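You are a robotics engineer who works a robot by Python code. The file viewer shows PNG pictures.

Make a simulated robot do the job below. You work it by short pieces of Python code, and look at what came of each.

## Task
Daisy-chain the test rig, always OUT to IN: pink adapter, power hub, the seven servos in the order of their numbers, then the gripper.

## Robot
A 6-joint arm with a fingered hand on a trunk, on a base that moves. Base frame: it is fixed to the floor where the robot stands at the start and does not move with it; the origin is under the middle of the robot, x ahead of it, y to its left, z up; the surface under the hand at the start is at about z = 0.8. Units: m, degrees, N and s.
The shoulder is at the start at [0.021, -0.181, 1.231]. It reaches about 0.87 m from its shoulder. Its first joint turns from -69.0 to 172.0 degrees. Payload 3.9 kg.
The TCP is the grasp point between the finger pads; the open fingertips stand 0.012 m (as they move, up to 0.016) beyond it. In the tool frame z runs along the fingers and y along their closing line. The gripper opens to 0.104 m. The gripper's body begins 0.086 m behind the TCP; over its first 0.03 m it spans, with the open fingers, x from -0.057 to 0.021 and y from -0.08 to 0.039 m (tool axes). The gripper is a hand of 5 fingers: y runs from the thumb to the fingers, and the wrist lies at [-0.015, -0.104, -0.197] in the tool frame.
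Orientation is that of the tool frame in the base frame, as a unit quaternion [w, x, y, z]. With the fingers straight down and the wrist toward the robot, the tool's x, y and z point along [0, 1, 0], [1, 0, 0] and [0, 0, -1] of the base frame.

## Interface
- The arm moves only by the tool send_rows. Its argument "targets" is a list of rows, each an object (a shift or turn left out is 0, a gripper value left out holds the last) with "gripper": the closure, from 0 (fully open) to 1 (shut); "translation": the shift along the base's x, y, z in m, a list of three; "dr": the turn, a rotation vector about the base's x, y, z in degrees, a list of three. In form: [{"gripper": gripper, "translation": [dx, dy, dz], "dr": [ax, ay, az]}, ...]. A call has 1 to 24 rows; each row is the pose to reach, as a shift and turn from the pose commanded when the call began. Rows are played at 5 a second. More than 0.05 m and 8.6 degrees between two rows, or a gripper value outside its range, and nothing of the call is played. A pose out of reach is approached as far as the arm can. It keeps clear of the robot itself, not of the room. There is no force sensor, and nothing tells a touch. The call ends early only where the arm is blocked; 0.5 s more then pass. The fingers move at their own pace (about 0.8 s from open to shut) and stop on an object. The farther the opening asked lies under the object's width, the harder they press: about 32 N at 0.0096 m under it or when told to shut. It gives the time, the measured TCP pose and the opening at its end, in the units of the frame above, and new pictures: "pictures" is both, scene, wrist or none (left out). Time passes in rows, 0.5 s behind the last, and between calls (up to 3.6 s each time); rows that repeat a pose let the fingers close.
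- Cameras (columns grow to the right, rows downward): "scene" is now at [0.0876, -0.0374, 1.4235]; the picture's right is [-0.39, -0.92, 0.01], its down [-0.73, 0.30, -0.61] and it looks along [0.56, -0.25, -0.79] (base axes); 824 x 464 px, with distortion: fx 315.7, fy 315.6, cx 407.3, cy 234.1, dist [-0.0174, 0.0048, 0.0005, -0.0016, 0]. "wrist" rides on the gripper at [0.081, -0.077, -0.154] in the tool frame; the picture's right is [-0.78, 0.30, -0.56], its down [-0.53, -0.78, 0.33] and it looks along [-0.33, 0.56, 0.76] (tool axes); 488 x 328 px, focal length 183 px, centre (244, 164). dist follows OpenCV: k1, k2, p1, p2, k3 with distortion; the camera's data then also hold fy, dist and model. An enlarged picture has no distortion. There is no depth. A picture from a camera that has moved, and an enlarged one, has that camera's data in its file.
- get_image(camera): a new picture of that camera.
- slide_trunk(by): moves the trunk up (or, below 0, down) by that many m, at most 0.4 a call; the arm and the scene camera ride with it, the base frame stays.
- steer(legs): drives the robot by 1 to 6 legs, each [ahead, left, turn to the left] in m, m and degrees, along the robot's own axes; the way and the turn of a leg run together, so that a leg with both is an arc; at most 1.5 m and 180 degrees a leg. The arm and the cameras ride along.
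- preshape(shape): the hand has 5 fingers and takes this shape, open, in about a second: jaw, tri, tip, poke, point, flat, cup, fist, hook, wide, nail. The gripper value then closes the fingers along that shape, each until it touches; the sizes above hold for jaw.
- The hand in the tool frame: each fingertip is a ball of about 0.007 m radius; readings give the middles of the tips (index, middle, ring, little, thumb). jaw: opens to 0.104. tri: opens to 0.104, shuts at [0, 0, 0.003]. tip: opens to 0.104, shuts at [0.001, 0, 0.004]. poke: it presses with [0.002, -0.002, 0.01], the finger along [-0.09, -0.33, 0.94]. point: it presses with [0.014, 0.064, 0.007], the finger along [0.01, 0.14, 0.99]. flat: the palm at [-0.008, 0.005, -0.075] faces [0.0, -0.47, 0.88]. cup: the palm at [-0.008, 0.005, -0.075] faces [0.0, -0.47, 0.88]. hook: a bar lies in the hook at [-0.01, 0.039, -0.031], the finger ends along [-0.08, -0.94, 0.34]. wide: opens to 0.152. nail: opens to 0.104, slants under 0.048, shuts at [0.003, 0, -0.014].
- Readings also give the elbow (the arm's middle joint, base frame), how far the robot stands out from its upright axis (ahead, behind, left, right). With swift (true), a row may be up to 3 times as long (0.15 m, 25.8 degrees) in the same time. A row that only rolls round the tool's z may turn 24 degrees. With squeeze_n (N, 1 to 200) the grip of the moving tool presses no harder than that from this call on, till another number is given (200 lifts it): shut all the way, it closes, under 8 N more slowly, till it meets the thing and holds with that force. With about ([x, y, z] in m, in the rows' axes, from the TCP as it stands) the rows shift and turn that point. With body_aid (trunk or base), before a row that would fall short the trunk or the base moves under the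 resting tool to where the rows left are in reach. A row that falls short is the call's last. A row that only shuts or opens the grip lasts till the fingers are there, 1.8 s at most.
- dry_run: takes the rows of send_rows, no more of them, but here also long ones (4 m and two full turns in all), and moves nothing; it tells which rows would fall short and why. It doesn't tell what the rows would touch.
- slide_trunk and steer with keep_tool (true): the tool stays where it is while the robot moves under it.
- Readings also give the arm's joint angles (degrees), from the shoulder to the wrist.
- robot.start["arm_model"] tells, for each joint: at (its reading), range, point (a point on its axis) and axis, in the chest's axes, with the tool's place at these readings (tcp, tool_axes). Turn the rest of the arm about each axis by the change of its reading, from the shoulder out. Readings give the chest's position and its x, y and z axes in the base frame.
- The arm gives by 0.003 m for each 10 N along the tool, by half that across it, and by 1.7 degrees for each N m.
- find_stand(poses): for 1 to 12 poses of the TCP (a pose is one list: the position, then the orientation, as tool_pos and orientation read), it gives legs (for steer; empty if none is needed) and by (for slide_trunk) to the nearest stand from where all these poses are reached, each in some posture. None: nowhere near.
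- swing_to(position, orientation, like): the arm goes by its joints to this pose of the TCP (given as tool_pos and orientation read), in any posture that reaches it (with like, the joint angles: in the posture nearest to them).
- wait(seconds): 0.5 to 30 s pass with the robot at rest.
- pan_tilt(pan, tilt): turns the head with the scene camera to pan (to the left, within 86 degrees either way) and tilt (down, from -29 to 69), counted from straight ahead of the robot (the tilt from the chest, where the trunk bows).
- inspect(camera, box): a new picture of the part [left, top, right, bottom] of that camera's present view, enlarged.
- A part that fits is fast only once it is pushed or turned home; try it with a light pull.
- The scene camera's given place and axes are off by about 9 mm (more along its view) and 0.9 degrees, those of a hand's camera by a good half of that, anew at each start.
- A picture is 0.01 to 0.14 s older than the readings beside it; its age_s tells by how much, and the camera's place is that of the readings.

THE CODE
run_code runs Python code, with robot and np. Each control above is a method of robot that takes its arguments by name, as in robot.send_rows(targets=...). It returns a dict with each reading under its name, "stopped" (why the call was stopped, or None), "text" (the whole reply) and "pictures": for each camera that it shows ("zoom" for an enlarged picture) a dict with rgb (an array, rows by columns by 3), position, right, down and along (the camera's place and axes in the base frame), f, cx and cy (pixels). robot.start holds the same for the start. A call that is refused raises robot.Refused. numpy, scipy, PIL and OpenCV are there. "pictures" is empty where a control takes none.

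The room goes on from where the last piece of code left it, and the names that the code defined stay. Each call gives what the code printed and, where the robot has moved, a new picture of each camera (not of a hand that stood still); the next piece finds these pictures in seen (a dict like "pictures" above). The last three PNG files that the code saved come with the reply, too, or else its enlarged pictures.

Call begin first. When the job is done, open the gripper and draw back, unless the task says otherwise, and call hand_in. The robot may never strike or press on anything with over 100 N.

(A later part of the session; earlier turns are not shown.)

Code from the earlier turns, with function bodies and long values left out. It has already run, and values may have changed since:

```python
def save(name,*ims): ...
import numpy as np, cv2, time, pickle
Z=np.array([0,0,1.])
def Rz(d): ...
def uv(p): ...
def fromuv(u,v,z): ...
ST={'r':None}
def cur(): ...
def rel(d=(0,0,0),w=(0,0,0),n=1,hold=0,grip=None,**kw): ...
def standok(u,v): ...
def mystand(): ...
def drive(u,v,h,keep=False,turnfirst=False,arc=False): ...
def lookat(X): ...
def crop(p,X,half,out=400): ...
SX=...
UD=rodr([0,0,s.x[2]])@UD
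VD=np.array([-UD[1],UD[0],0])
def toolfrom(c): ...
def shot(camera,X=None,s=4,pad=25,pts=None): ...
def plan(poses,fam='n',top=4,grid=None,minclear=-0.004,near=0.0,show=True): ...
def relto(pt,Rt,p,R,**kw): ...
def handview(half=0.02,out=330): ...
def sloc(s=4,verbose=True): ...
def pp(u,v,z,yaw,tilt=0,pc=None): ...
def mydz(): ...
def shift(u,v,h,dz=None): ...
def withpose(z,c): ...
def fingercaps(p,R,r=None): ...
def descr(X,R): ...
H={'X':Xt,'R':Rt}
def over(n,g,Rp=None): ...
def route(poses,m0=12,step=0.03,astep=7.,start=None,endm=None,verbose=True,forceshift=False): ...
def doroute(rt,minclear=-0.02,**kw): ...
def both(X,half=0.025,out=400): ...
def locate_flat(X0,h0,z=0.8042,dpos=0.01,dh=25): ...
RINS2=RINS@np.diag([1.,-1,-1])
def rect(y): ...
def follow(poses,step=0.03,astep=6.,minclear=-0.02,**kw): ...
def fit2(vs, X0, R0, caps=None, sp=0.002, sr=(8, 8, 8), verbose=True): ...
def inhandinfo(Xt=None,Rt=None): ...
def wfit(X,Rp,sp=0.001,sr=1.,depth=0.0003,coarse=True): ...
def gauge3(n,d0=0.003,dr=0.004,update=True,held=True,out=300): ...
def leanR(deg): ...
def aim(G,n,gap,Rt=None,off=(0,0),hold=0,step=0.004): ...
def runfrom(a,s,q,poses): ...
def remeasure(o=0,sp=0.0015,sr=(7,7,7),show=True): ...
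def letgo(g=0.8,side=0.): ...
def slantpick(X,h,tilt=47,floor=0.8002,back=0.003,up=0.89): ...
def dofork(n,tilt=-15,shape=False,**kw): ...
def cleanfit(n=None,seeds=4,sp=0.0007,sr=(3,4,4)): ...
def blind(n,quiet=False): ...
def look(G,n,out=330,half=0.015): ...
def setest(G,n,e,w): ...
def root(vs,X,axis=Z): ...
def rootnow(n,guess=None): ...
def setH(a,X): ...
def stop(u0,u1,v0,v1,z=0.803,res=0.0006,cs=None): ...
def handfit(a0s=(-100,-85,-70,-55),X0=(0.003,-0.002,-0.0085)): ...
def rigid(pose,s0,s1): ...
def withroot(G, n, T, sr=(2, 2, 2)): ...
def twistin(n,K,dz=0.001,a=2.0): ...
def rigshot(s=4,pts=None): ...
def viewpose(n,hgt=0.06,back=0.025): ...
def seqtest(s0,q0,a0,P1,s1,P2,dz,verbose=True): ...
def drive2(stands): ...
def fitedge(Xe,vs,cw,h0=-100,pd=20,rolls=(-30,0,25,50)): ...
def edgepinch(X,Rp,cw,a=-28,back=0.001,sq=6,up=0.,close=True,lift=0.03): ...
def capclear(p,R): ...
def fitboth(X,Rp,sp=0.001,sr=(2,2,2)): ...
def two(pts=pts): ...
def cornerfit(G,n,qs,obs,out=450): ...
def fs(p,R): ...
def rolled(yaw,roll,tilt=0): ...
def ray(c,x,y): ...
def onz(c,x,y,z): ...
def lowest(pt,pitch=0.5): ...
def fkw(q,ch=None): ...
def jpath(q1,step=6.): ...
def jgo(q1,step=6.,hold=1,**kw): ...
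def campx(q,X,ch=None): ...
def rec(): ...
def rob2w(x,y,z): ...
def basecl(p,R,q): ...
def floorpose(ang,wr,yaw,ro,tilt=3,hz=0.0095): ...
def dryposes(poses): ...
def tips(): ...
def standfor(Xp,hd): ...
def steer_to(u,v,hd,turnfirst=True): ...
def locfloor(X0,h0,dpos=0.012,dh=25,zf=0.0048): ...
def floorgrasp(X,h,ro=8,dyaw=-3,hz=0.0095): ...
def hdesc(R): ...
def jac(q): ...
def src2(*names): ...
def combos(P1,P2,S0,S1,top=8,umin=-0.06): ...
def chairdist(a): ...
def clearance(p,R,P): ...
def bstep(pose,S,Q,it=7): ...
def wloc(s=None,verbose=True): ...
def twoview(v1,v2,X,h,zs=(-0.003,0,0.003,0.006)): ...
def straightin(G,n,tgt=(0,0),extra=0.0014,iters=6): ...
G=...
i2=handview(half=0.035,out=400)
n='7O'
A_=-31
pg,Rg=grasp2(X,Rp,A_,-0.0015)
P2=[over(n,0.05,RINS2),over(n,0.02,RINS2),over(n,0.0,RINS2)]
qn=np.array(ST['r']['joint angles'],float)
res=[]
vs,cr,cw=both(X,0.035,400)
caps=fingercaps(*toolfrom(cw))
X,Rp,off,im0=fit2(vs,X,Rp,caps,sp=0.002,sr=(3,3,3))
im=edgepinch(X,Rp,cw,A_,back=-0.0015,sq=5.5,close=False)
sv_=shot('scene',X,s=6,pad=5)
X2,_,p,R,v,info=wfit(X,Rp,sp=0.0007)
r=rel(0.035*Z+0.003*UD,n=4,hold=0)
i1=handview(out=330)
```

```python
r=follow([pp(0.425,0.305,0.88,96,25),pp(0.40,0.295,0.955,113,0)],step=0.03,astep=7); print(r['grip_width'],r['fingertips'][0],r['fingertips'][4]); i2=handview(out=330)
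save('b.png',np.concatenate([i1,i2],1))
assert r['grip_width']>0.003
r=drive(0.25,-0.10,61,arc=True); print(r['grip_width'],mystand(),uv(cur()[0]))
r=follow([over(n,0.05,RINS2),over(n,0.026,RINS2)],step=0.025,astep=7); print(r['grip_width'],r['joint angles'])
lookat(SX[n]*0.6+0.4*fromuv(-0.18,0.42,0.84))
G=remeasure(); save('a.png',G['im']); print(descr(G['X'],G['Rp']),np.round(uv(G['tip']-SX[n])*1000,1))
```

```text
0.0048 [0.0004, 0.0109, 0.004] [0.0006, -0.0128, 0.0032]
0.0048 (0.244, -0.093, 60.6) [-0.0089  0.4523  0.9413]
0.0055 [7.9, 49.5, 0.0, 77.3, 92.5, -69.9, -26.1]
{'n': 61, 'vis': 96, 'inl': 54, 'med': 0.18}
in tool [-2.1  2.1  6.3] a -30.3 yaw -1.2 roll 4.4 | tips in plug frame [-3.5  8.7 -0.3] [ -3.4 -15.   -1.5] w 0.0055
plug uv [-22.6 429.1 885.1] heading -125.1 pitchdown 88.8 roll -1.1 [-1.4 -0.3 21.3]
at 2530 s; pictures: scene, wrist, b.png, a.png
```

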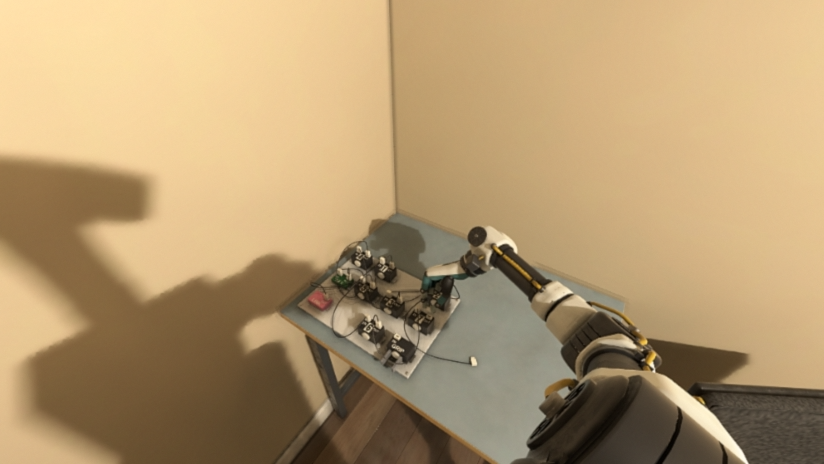

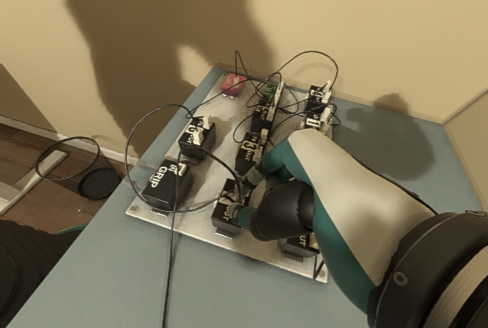

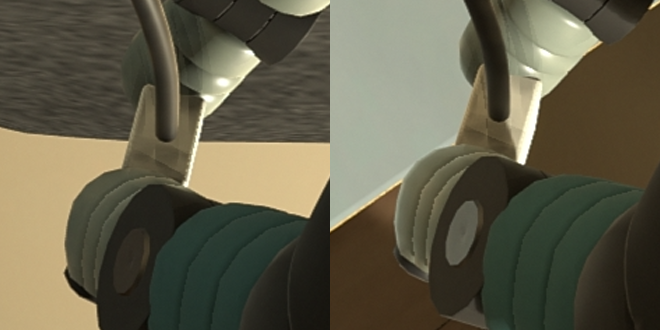

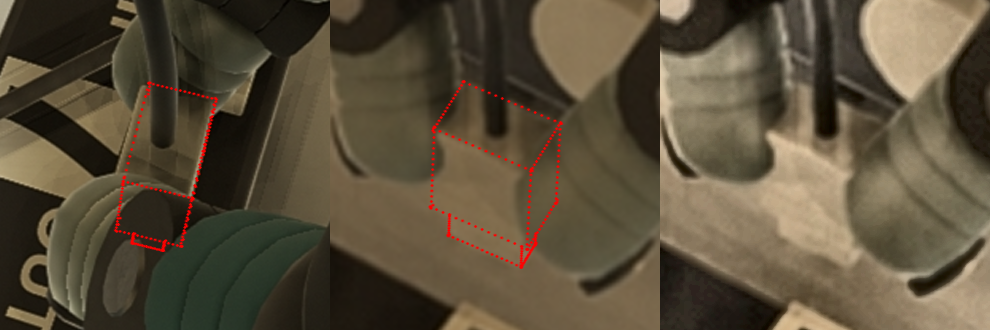

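```python
aim(G,n,0.005,leanR(1),hold=0,step=0.005); G=cleanfit(n); save('b.png',G['im'])
T,res,sc,im=root(G['vs'],G['X']-G['Rp']@[0.007,0,0]); print('root',np.round(uv(T-SX[n])*1000,2),'model',np.round(uv(G['X']-G['Rp']@[0.007,0,0]-SX[n])*1000,2),res,sc,ST['r']['grip_width'])
G=withroot(G,n,T); save('a.png',G['im'])
```

```text
0.61 [-0.43 -0.58  4.56] [ 1.  -0.3 -0.1] {'n': 68, 'vis': 90, 'inl': 61, 'med': 0.23}
  0.61 [-0.44 -0.66  4.66] [ 0.7  2.2 -0.7] {'n': 65, 'vis': 90, 'inl': 60, 'med': 0.2}
  0.55 [-0.34 -0.76  4.84] [ 0.8 -0.3 -0.4] {'n': 68, 'vis': 90, 'inl': 56, 'med': 0.24}
  0.52 [-0.36 -0.65  4.76] [1.1 1.6 0.2] {'n': 60, 'vis': 89, 'inl': 52, 'med': 0.21}
in tool [-2.4  2.3  6.9] a -30.3 yaw -1.5 roll 4.4 | tips in plug frame [-4.1  8.5 -0.3] [ -3.9 -15.3  -1.5] w 0.0055
root [ 0.13 -1.64 26.03] model [-0.54 -0.94 24.56] [0. 0.] [0.91, 1.13] 0.0055
nose [ 0.01 -1.47  6.03] rot [ 1.1 -0.2 -1.6] droot [-0.16  0.24 -0.  ] {'n': 64, 'vis': 94, 'inl': 57, 'med': 0.17}
in tool [-0.9  1.8  6. ] a -30.3 yaw -1.5 roll 2.9 | tips in plug frame [-2.7  9.   0.3] [ -2.4 -14.8  -0.2] w 0.0055
at 2532 s; pictures: scene, wrist, b.png, a.png
```

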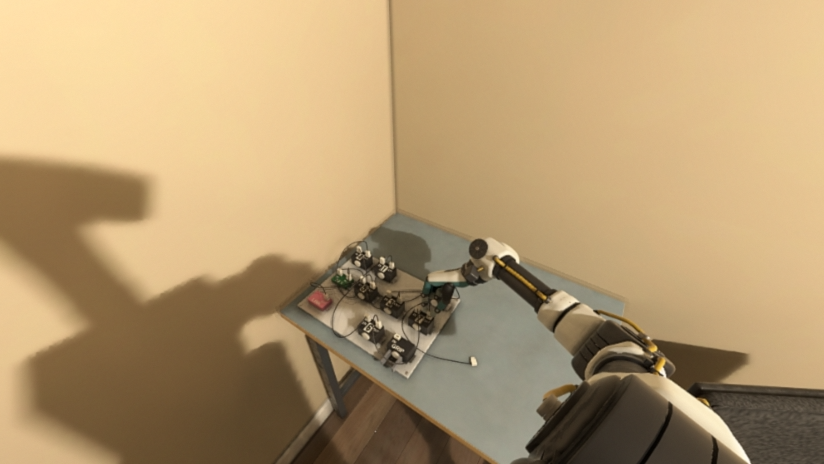

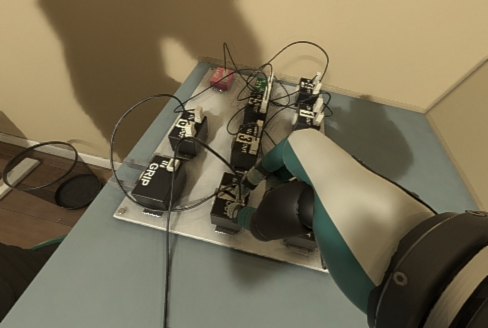

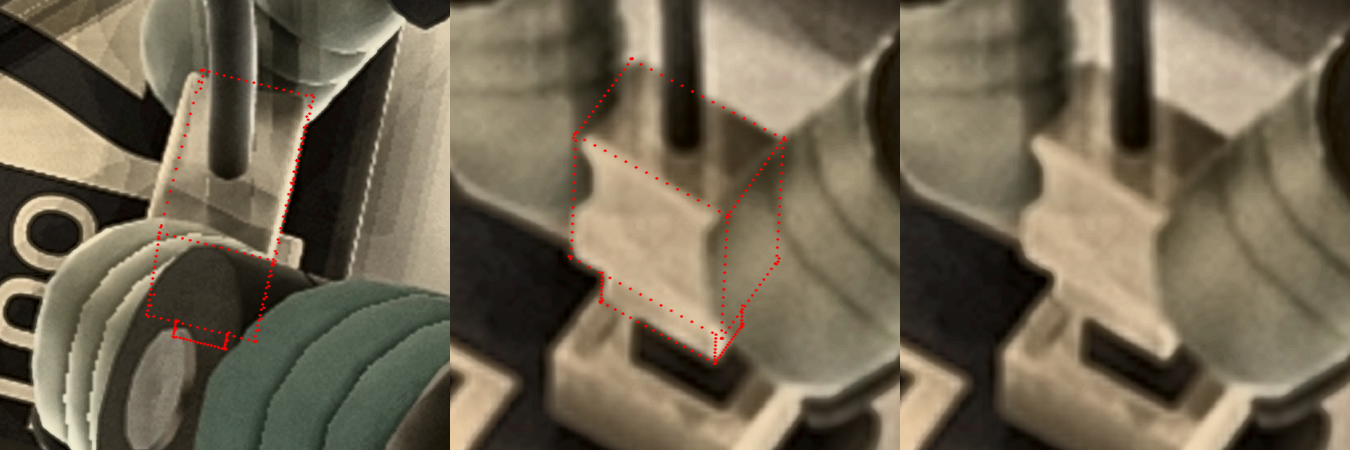

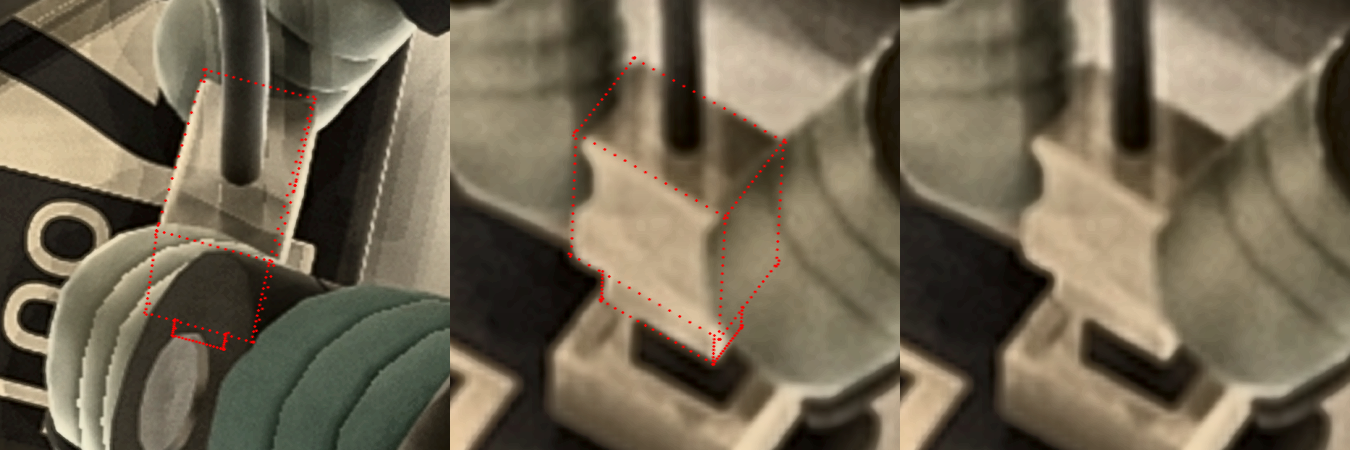

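```python
im=setest(G,n,[-0.03,-1.35,5.85],[1.1,-0.2,-1.0])
aim(G,n,0.0026,leanR(0.7)); G=blind(n); look(G,n); save('b.png',G['im'])
G=straightin(G,n,tgt=(0,0)); K=rootnow(n); save('a.png',G['im'])
```

```text
7O nose [-0.4  -0.56  3.1 ] rot [0.7 0.3 0. ] (17, 0.1)
7O nose [-0.05  0.83  1.29] rot [ 0.7  0.2 -0. ] (16, 0.09)
7O nose [-0.2   0.75  1.53] rot [ 0.8  0.2 -0. ] (17, 0.09)
7O nose [-0.14 -0.21  1.02] rot [0.8 0.2 0. ] (17, 0.12)
7O nose [-0.26 -0.38 -0.46] rot [0.8 0.3 0. ] (17, 0.12)
lag 0.9
7O depth 2.4 rot [-0.8 -0.9 -2.4] q 0.50 w 0.0040 pinch [ 2.1 -1.3 14.8]
root [ 0.3 -1.  20.1] depth -0.1 res 0.04 [1.01, 1.06] pinch [ 2.1 -1.3 14.8] 0.004
at 2535 s; pictures: scene, wrist, b.png, a.png
```

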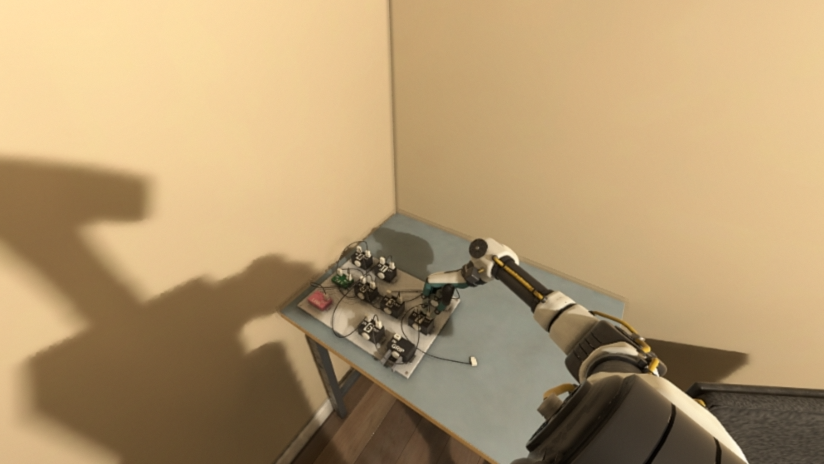

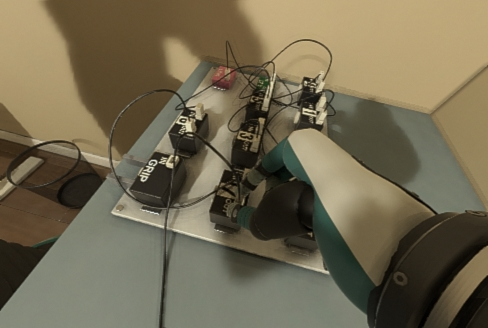

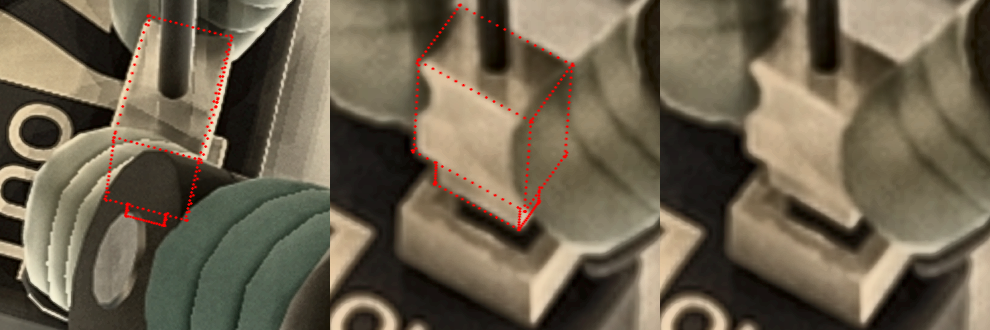

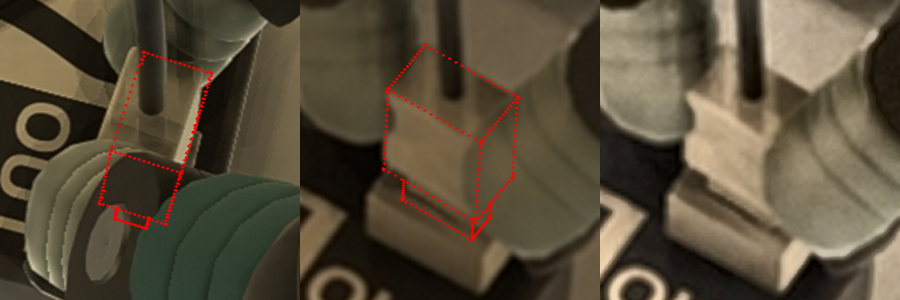

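```python
ims=[]
K=twistin(n,K,0.0008,2); ims.append(K['pic'])
K=twistin(n,K,0.0008,2); ims.append(K['pic'])
save('a.png',np.concatenate(ims,1)); save('b.png',K['im'])
```

```text
root [ 0.3  0.1 19.5] depth 0.5 res 0.05 [0.97, 1.12] pinch [ 2.1 -0.2 13.8] 0.0038
     lag 0.8
root [ 0.3  0.4 19.2] depth 0.8 res 0.03 [0.93, 1.14] pinch [ 2.4 -0.2 13.8] 0.0045
     lag 1.6
at 2538 s; pictures: scene, wrist, a.png, b.png
```

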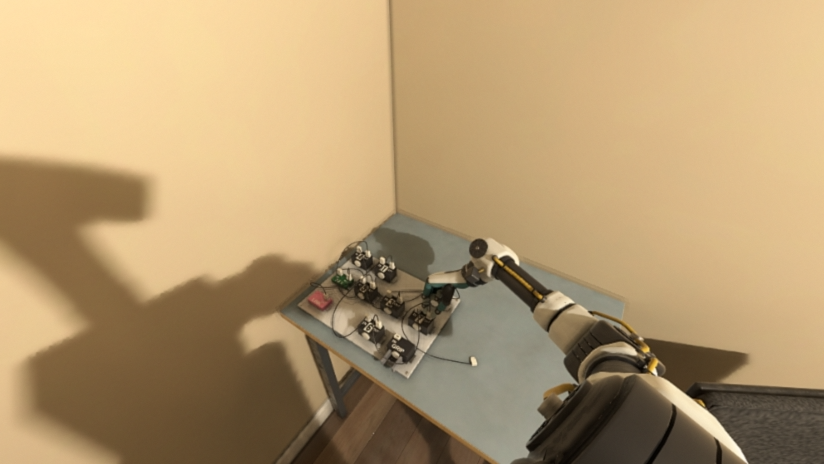

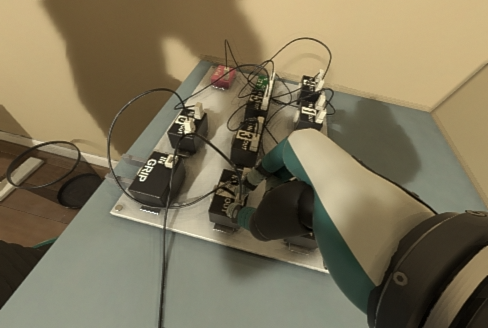

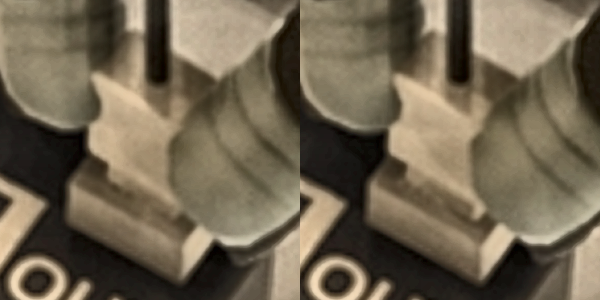

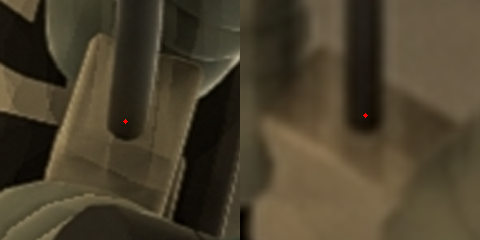

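```python
ims=[]
r=rel(grip=1.0,hold=0,squeeze_n=10); K=rootnow(n)
for k in range(5):
    K=twistin(n,K,0.0011,2); ims.append(K['pic'])
    if K['d']>0.0042 or H['lag']>0.0046 or K['pc'][2]<0.0085: break
save('a.png',np.concatenate(ims,1))
```

```text
root [ 0.5  0.4 19. ] depth 1.0 res 0.02 [0.88, 1.08] pinch [ 2.4  0.4 13.4] 0.0046
root [ 0.1  0.6 18.7] depth 1.3 res 0.02 [0.95, 1.15] pinch [ 2.2  0.1 13.3] 0.0046
     lag 2.7
root [ 0.2 -0.3 18.4] depth 1.6 res 0.08 [0.95, 1.13] pinch [ 2.4 -0.9 12.9] 0.0046
     lag 3.4
root [-0.3 -0.4 17.7] depth 2.3 res 0.06 [1.07, 1.18] pinch [ 2.1 -0.1 12.2] 0.0048
     lag 3.8
root [-0.  -0.8 17.6] depth 2.4 res 0.07 [1.05, 1.13] pinch [ 1.6 -0.6 11.1] 0.005
     lag 3.8
root [-0.3 -0.6 17. ] depth 3.0 res 0.05 [1.07, 1.17] pinch [ 1.2 -1.1 10.9] 0.0054
     lag 4.7
at 2544 s; pictures: scene, wrist, a.png
```

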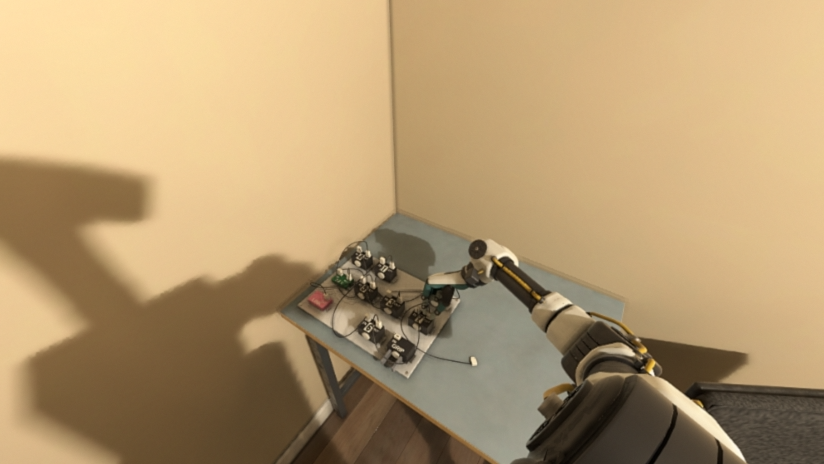

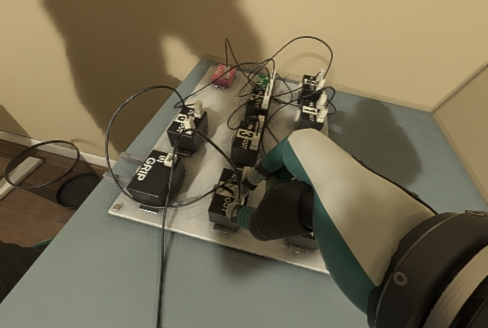

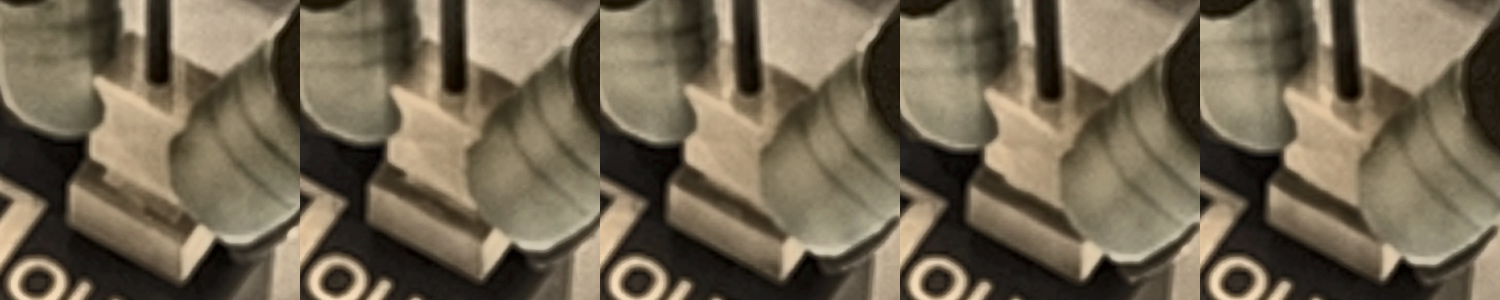

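```python
K=twistin(n,K,0.0005,2.5); i1=K['pic']
if K['d']<0.0034 and H['lag']<0.0052: K=twistin(n,K,0.0005,2.5)
save('a.png',np.concatenate([i1,K['pic']],1))
if K['d']>0.003:
    H['lag']-=0.0006; letgo(0.85,0.001)
    K=rootnow(n,SX[n]+0.016*Z); G=gauge3(n,d0=0.0035,dr=0.002,held=False,out=330); save('b.png',G['im'])
```

```text
root [ 0.8  1.5 16.8] depth 3.1 res 0.05 [0.88, 1.22] pinch [ 2.6  0.5 10.4] 0.0044
     lag 4.7
root [-0.5  0.3 14.4] depth 5.5 res 0.04 [0.97, 1.18] pinch [ 1.6 -0.   8.6] 0.0045
     lag 3.3
root [-0.2 -0.1 14.5] depth 5.5 res 0.13 [1.12, 1.25] pinch [ 2.3 15.2 39.4] 0.0154
7O depth 5.5 rot [ 1.5 -0.6 -3.4] q 0.70 w 0.0154 pinch [ 2.3 15.2 39.4]
at 2549 s; pictures: scene, wrist, a.png, b.png
```

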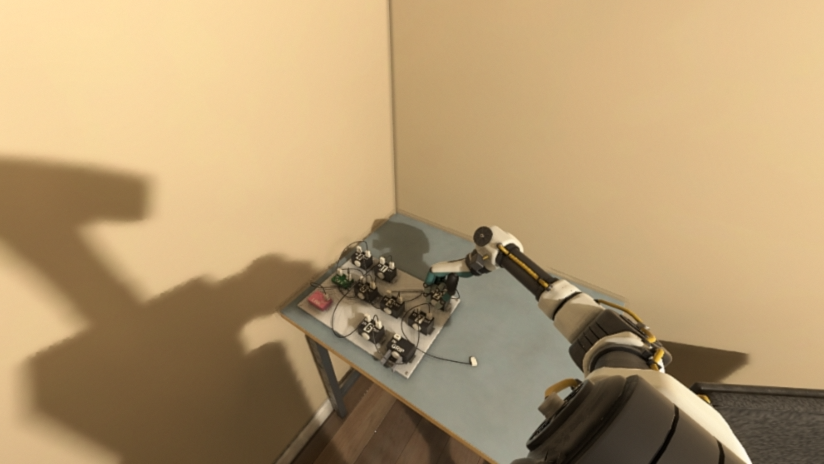

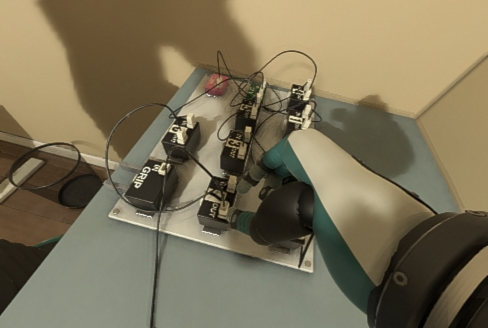

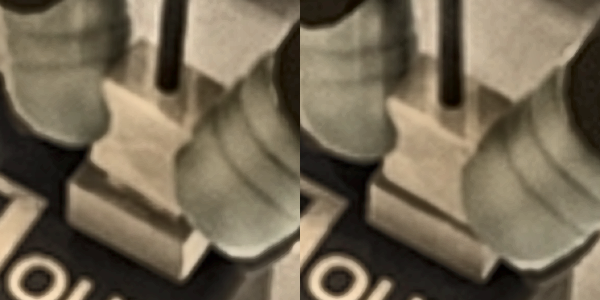

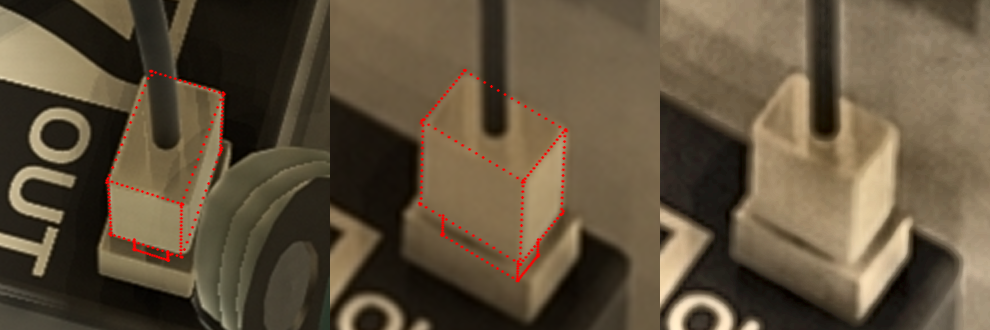

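```python
im=dofork(n,shape=True,start=0.017); save('a.png',im); K=rootnow(n,SX[n]+0.015*Z)
r=rel(0.05*Z+0.005*VD,n=3)
lookat(fromuv(0.0,0.38,0.82))
RP=[fromuv(-0.22,0.24,0.8),fromuv(0.2,0.26,0.8),fromuv(-0.2,0.54,0.93),fromuv(0.15,0.54,0.85)]
save('b.png',rigshot(4,RP)); save('c.png',stop(0.04,0.20,0.30,0.44,z=0.806,res=0.00025))
```

```text
route [('move', 0, 4, 51)] end q [1, 45, 0, 86, 74, -59, -25] (0.018, 'index-7I')
fork [ 0.9 -0.5 17.1] 0.0036
    [ 0.3  0.5 15. ] lag -0.1 0.0041
    [-0.5 -0.2 14.8] lag 1.7 0.0041
    [-0.4  0.5 14.3] lag 3.2 0.0037
    [-0.1  1.3 14.2] lag 5.1 0.0043
    [ 0.   1.1 14.9] lag 7.8 0.0061
    [-0.   1.3 14.3] lag 9.2 0.0055
7O depth 5.7 rot [-2.1 -1.   0.5] q 0.83 w 0.0224 pinch [ 0.3 23.2 50.6]
root [-0.3 -0.  14.1] depth 5.9 res 0.05 [1.07, 1.2] pinch [ 0.3 23.2 50.6] 0.0224
at 2569 s; pictures: scene, wrist, a.png, b.png, c.png
```

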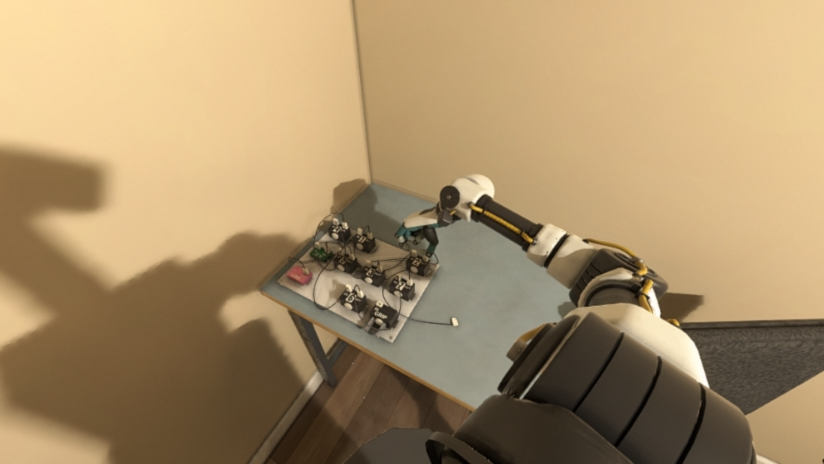

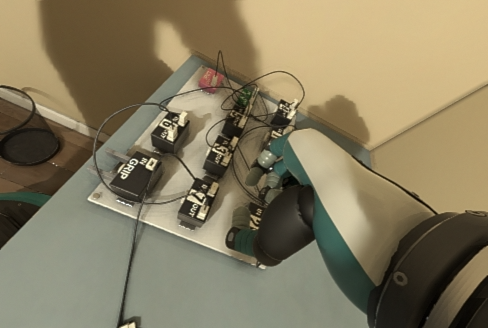

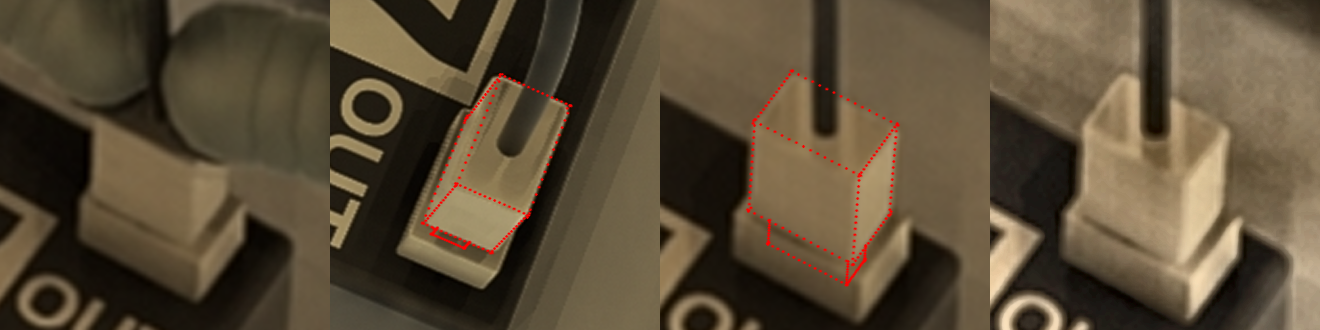

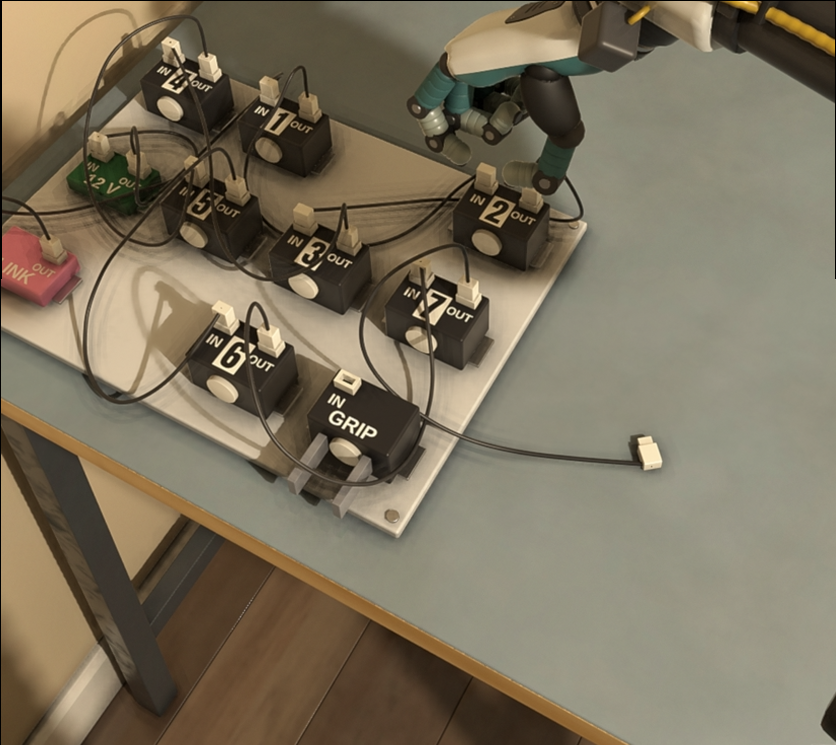

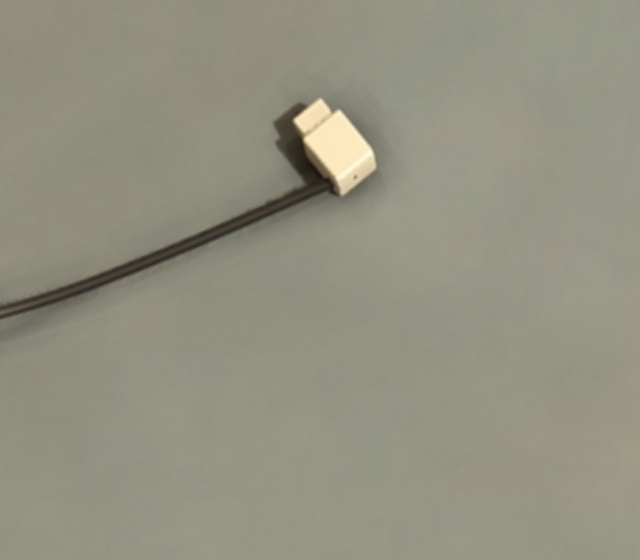

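```python
save('c.png',shot('scene',pts=[fromuv(-0.1,0.33,0.85),fromuv(0.04,0.33,0.81),fromuv(-0.02,0.44,0.9)],s=6,pad=5)['rgb'])
u_,v_,h_=0.124,0.402,26
rt=route([pp(0.05,0.43,0.96,150,0),pp(u_,v_,0.865,h_+90,5)],tail=[pp(u_,v_,0.808,h_+90,5),pp(u_+0.005,v_,0.812,58,5)],m0=12,endm=20)
r=doroute(rt,hold=1); lookat(fromuv(0.03,0.40,0.82))
X,h,im,c=locate_flat(fromuv(u_,v_,0.8042),h_); print(c['loc'] and c['loc']['n']); save('a.png',im)
save('b.png',shot('wrist',pts=[fromuv(-0.1,0.33,0.85),fromuv(0.04,0.33,0.81),fromuv(-0.02,0.44,0.9)],s=3,pad=5)['rgb'])
```

```text
route [('move', 0, 1, 99), ('shift', (0.2, -0.24, 50.0, 0.1)), ('move', 1, 9, 38)] end q [6, 25, 0, 72, -13, -77, 81] (0.024, 'thumb-table')
stand (0.205, -0.242, 49.9) 0.097 tool moved mm [ 1.6 -1.7 -1.6] J [40.3, 41.3, 0.0, 49.7, 64.7, -80.1, -46.9]
plug [124.7 402.4 804.2] heading 28.0 {'n': 97, 'vis': 98, 'inl': 82, 'med': 0.34}
8
at 2577 s; pictures: scene, wrist, c.png, a.png, b.png
```

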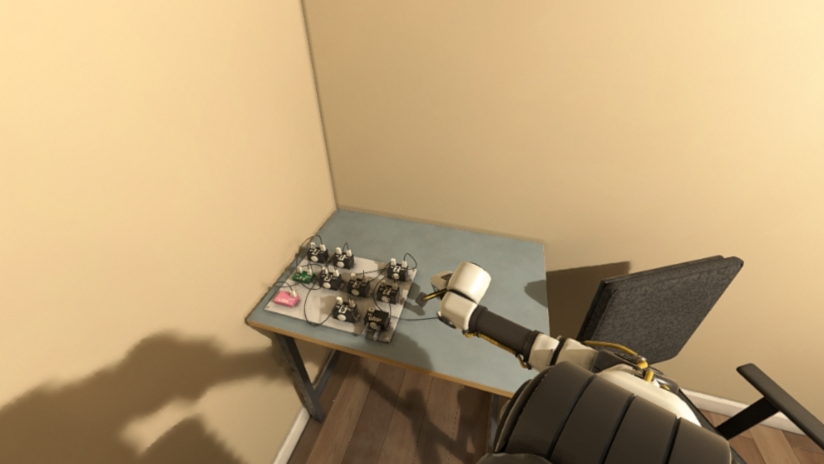

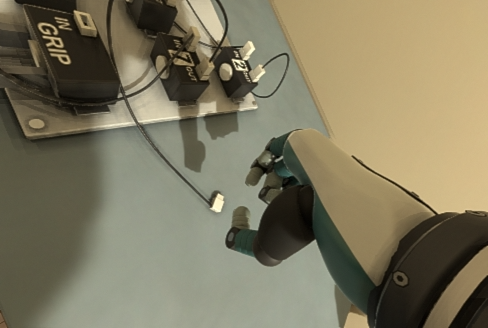

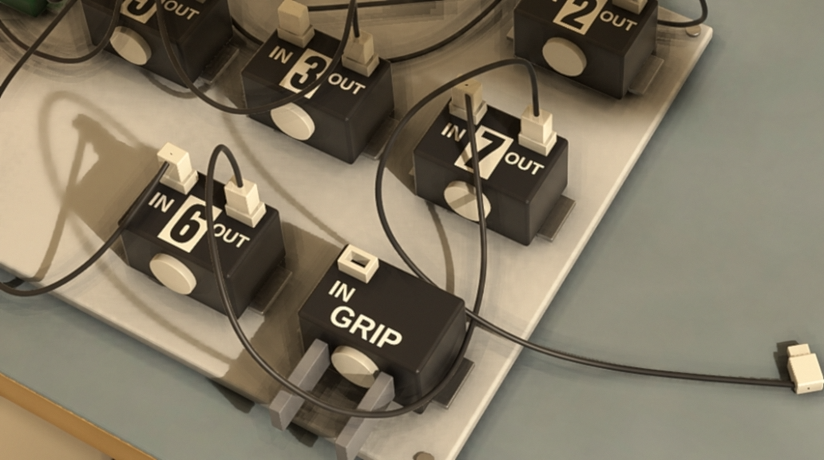

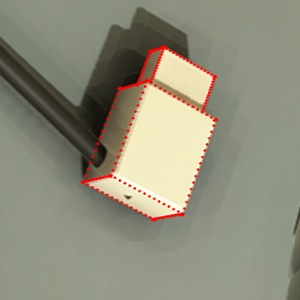

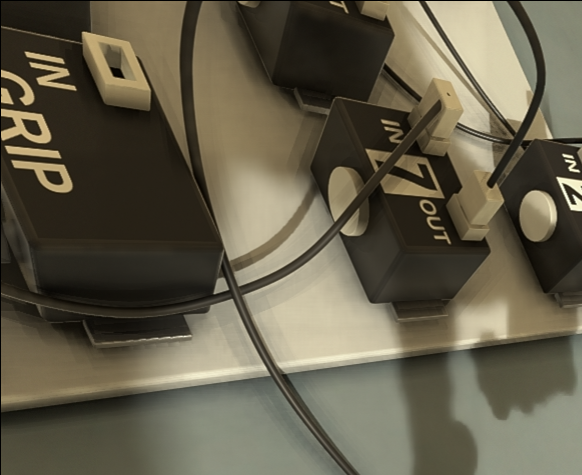

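```python
r=rel(grip=0.70,hold=2)
Xc=X+0.003*Rz(h)[:,0]; a=uv(Xc)
follow([pp(a[0],a[1],0.8079+0.015,h+90,5)],hold=1); c=wloc(verbose=False); p,R=toolfrom(c)
relto(*pp(a[0],a[1],0.8079+0.0002,h+90,5),p,R,step=0.005,hold=1); i1=handview(half=0.025,out=330)
r=rel(grip=1.0,hold=3,squeeze_n=4); print(r['grip_width']); i2=handview(half=0.025,out=330)
r=rel(0.003*Z,n=2); print(r['grip_width'])
assert r['grip_width']>0.011
p,R=cur(); ab=(X-0.004*Rz(h)[:,0])-p; ab[2]=0
r=rel(0.002*Z,w=(0,0,-55),n=11,hold=1,about=ab.tolist()); print(r['grip_width'],r['joint angles']); i3=handview(half=0.025,out=330)
r=rel(-0.0045*Z,n=2,hold=0); r=rel(grip=0.70,hold=3); r=rel(0.04*Z,n=4,hold=1); r=rel(grip=0.78,hold=0)
X0=X-0.004*Rz(h)[:,0]+0.004*Rz(h-55)[:,0]
X,h,im,c=locate_flat(X0,h-55); save('a.png',np.concatenate([i1,i2,i3,cv2.resize(im,(330,330))],1))
```

```text
0.0149
0.0129
0.0128 [3.9, 26.6, 0.0, 75.6, -11.1, -74.8, 77.4]
plug [130.2 401.5 804.2] heading -18.9 {'n': 83, 'vis': 98, 'inl': 45, 'med': 0.46}
at 2590 s; pictures: scene, wrist, a.png
```

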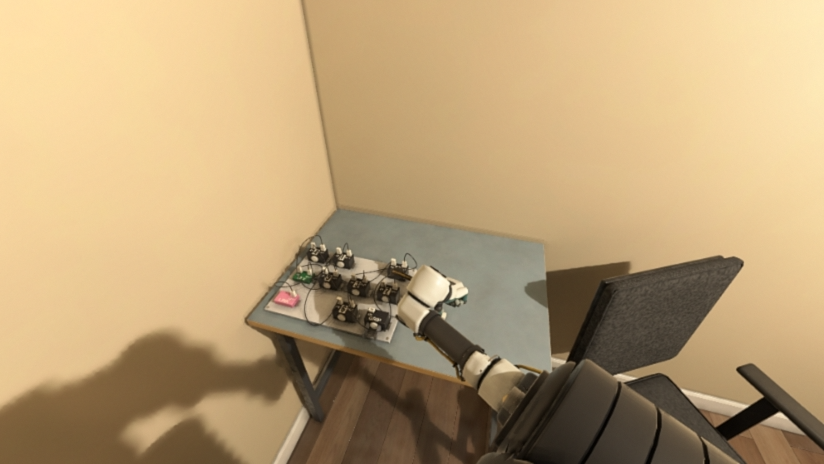

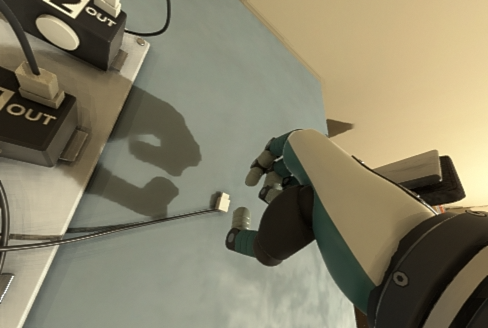

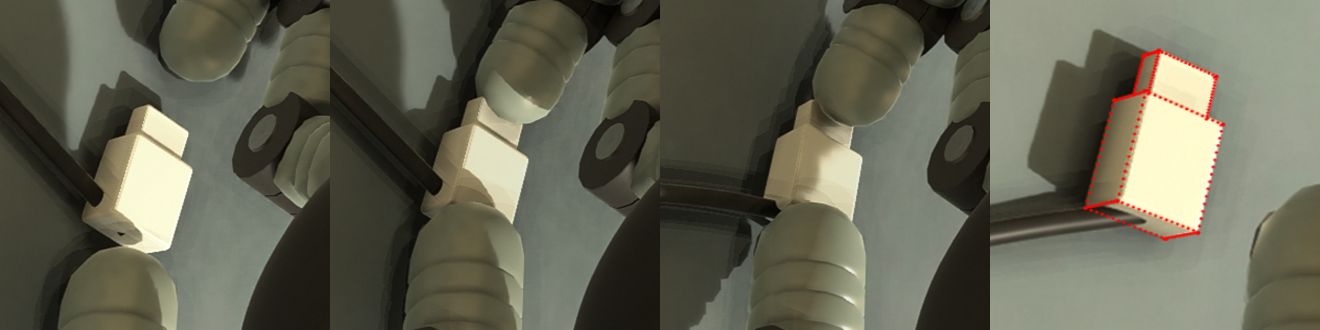

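```python
r=rel(0.03*Z,n=2)
im2=slantpick(X,h,back=0.002); save('a.png',im2)
im=handfit(a0s=(-55,-45,-35),X0=(0.0045,-0.0015,-0.0075)); r=rel(hold=3); print(r['grip_width'],r['fingertips'][0],r['fingertips'][4],mystand()); save('b.png',np.concatenate([im,handview(out=400)],1))
```

```text
(0.0139, 'thumb-table')
route [('shift', (0.2, -0.24, 40.0, 0.1)), ('move', 0, 21, 41)] end q [-3, 22, 0, 78, 3, -20, -37] (0.014, 'thumb-table')
stand (0.196, -0.242, 39.8) 0.097 tool moved mm [ 2.7 -0.1  0.6] J [14.4, 18.1, 0.0, 80.2, -17.9, -82.3, 63.4]
plug [130.7 401.3 804.2] heading -19.4 {'n': 71, 'vis': 90, 'inl': 61, 'med': 0.3}
down: read-target [-1.5  2.4 -0.3]
width [0.0106, 0.0078] 0.008 [0.0033, 0.0077, -0.0132] [0.0031, -0.0164, -0.0148]
{'n': 30, 'vis': 40, 'inl': 30, 'med': 0.27} [0.67, 0.65, 0.64]
in tool [ 5.3 -1.  -7.9] a -43.0 yaw -2.5 roll 0.9 | tips in plug frame [-2.9  8.5  5.2] [ -2.9 -15.6   6. ] w 0.008
0.008 [0.0033, 0.0077, -0.0132] [0.0031, -0.0164, -0.0148] (0.196, -0.242, 39.8)
at 2604 s; pictures: scene, wrist, a.png, b.png
```

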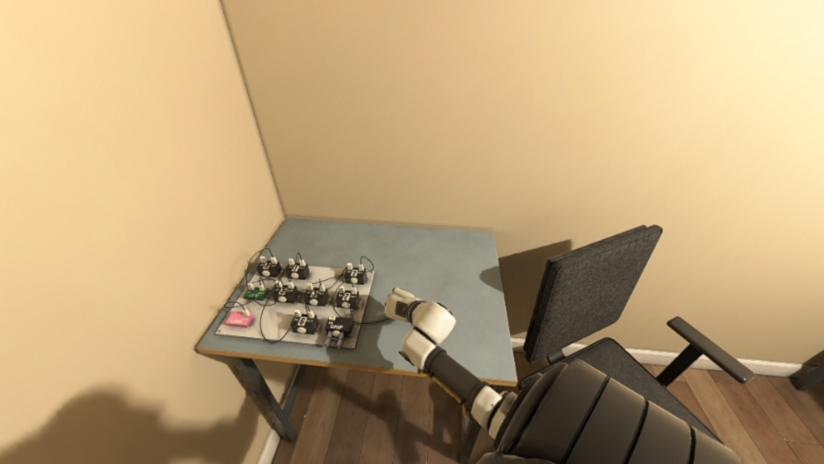

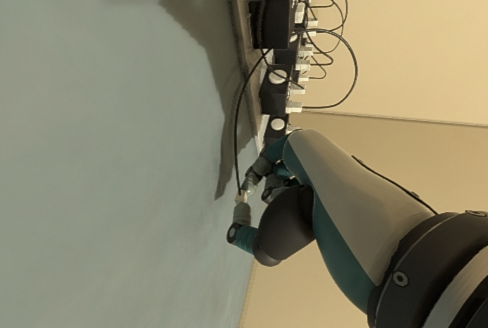

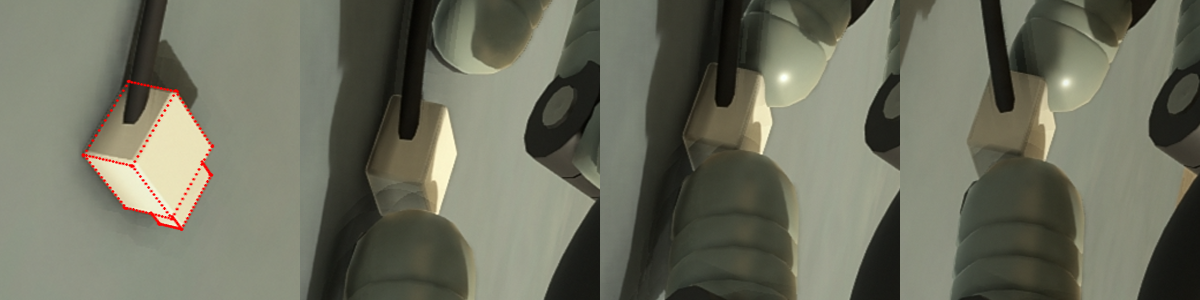

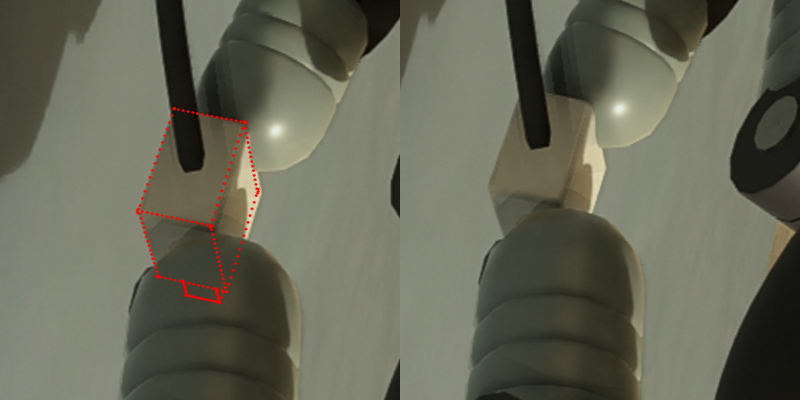

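```python
n='gI'; setH(-43,[0.005,-0.0012,-0.0078]); p,R=cur()
CP=[(p+0.03*Z,R),pp(0.17,0.40,0.89,160,25),pp(0.245,0.385,0.925,155,10)]
CQ=[pp(0.19,0.29,0.92,150,5),pp(0.06,0.225,0.925,155,-5),pp(-0.045,0.235,0.92,167,-20),pp(-0.057,0.29,0.915,169,-33)]
rt=route(CP,tail=CQ[:1],m0=14,endm=14)
rt2=route(CP+CQ+[over(n,0.02,RINS2)],tail=[over(n,0,RINS2)],m0=14,endm=30)
o=plan([over(n,0.02,RINS2),over(n,-0.005,RINS2)],top=6)
```

```text
route [('shift', (0.24, -0.28, 30.0, 0.1)), ('move', 0, 9, 40)] end q [5, 30, 0, 103, 42, -71, -25] (0.053, 'thumb-table')
route [('shift', (0.24, -0.28, 40.0, 0.1)), ('move', 0, 23, 29), ('shift', (0.16, -0.16, 60.0, 0.1)), ('move', 23, 26, 39)] end q [6, 47, 0, 66, 103, -75, -35] (0.008, 'palm-7I')
feasible 373
   (54, (0.24, -0.08, 70.0, 0.1), [[-11, 54, 0, 88, 109, -53, -21], [-8, 50, 0, 83, 106, -56, -24]], (0.003, 'palm-7I'))
   (53, (0.28, -0.08, 70.0, 0.1), [[-2, 47, 0, 83, 100, -60, -17], [1, 44, 0, 77, 98, -61, -22]], (0.003, 'palm-7I'))
   (52, (0.24, -0.12, 70.0, 0.1), [[-6, 54, 0, 78, 112, -60, -26], [-2, 50, 0, 72, 109, -62, -30]], (0.003, 'palm-7I'))
   (51, (0.16, -0.08, 60.0, 0.1), [[-10, 51, 0, 92, 105, -60, -22], [-8, 46, 0, 87, 102, -63, -25]], (0.003, 'palm-7I'))
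   (49, (0.2, -0.12, 60.0, 0.01), [[-2, 61, 0, 95, 111, -63, -14], [-1, 56, 0, 92, 107, -65, -16]], (0.003, 'palm-7I'))
   (49, (0.32, -0.12, 70.0, 0.01), [[8, 55, 0, 84, 104, -65, -10], [9, 52, 0, 80, 101, -66, -13]], (0.003, 'palm-7I'))
at 2604 s; pictures: none, as the robot has not moved
```

```python
r=follow([CP[0]],step=0.012,astep=4); print(r['grip_width'])
shift(0.24,-0.28,38); print(ST['r']['grip_width'])
for pose in CP[1:]:
    r=follow([pose],step=0.012,astep=4); print(r['grip_width'],r['joint angles'])
    assert r['grip_width']>0.002
lookat(fromuv(0.03,0.38,0.84))
RP=[fromuv(-0.2,0.22,0.8),fromuv(0.28,0.24,0.8),fromuv(-0.15,0.54,0.93),fromuv(0.25,0.5,0.9)]
save('b.png',rigshot(4,RP))
```

```text
0.0079
stand (0.237, -0.277, 38.3) 0.098 tool moved mm [2.2 3.2 0.4] J [7.2, 20.9, 0.0, 80.0, 7.0, -31.6, -44.5]
0.0079
0.0089 [6.6, 36.3, 0.0, 87.9, 39.2, -51.1, -42.5]
0.0089 [-4.9, 58.3, 0.0, 93.4, 66.8, -49.6, -31.0]
at 2612 s; pictures: scene, wrist, b.png
```

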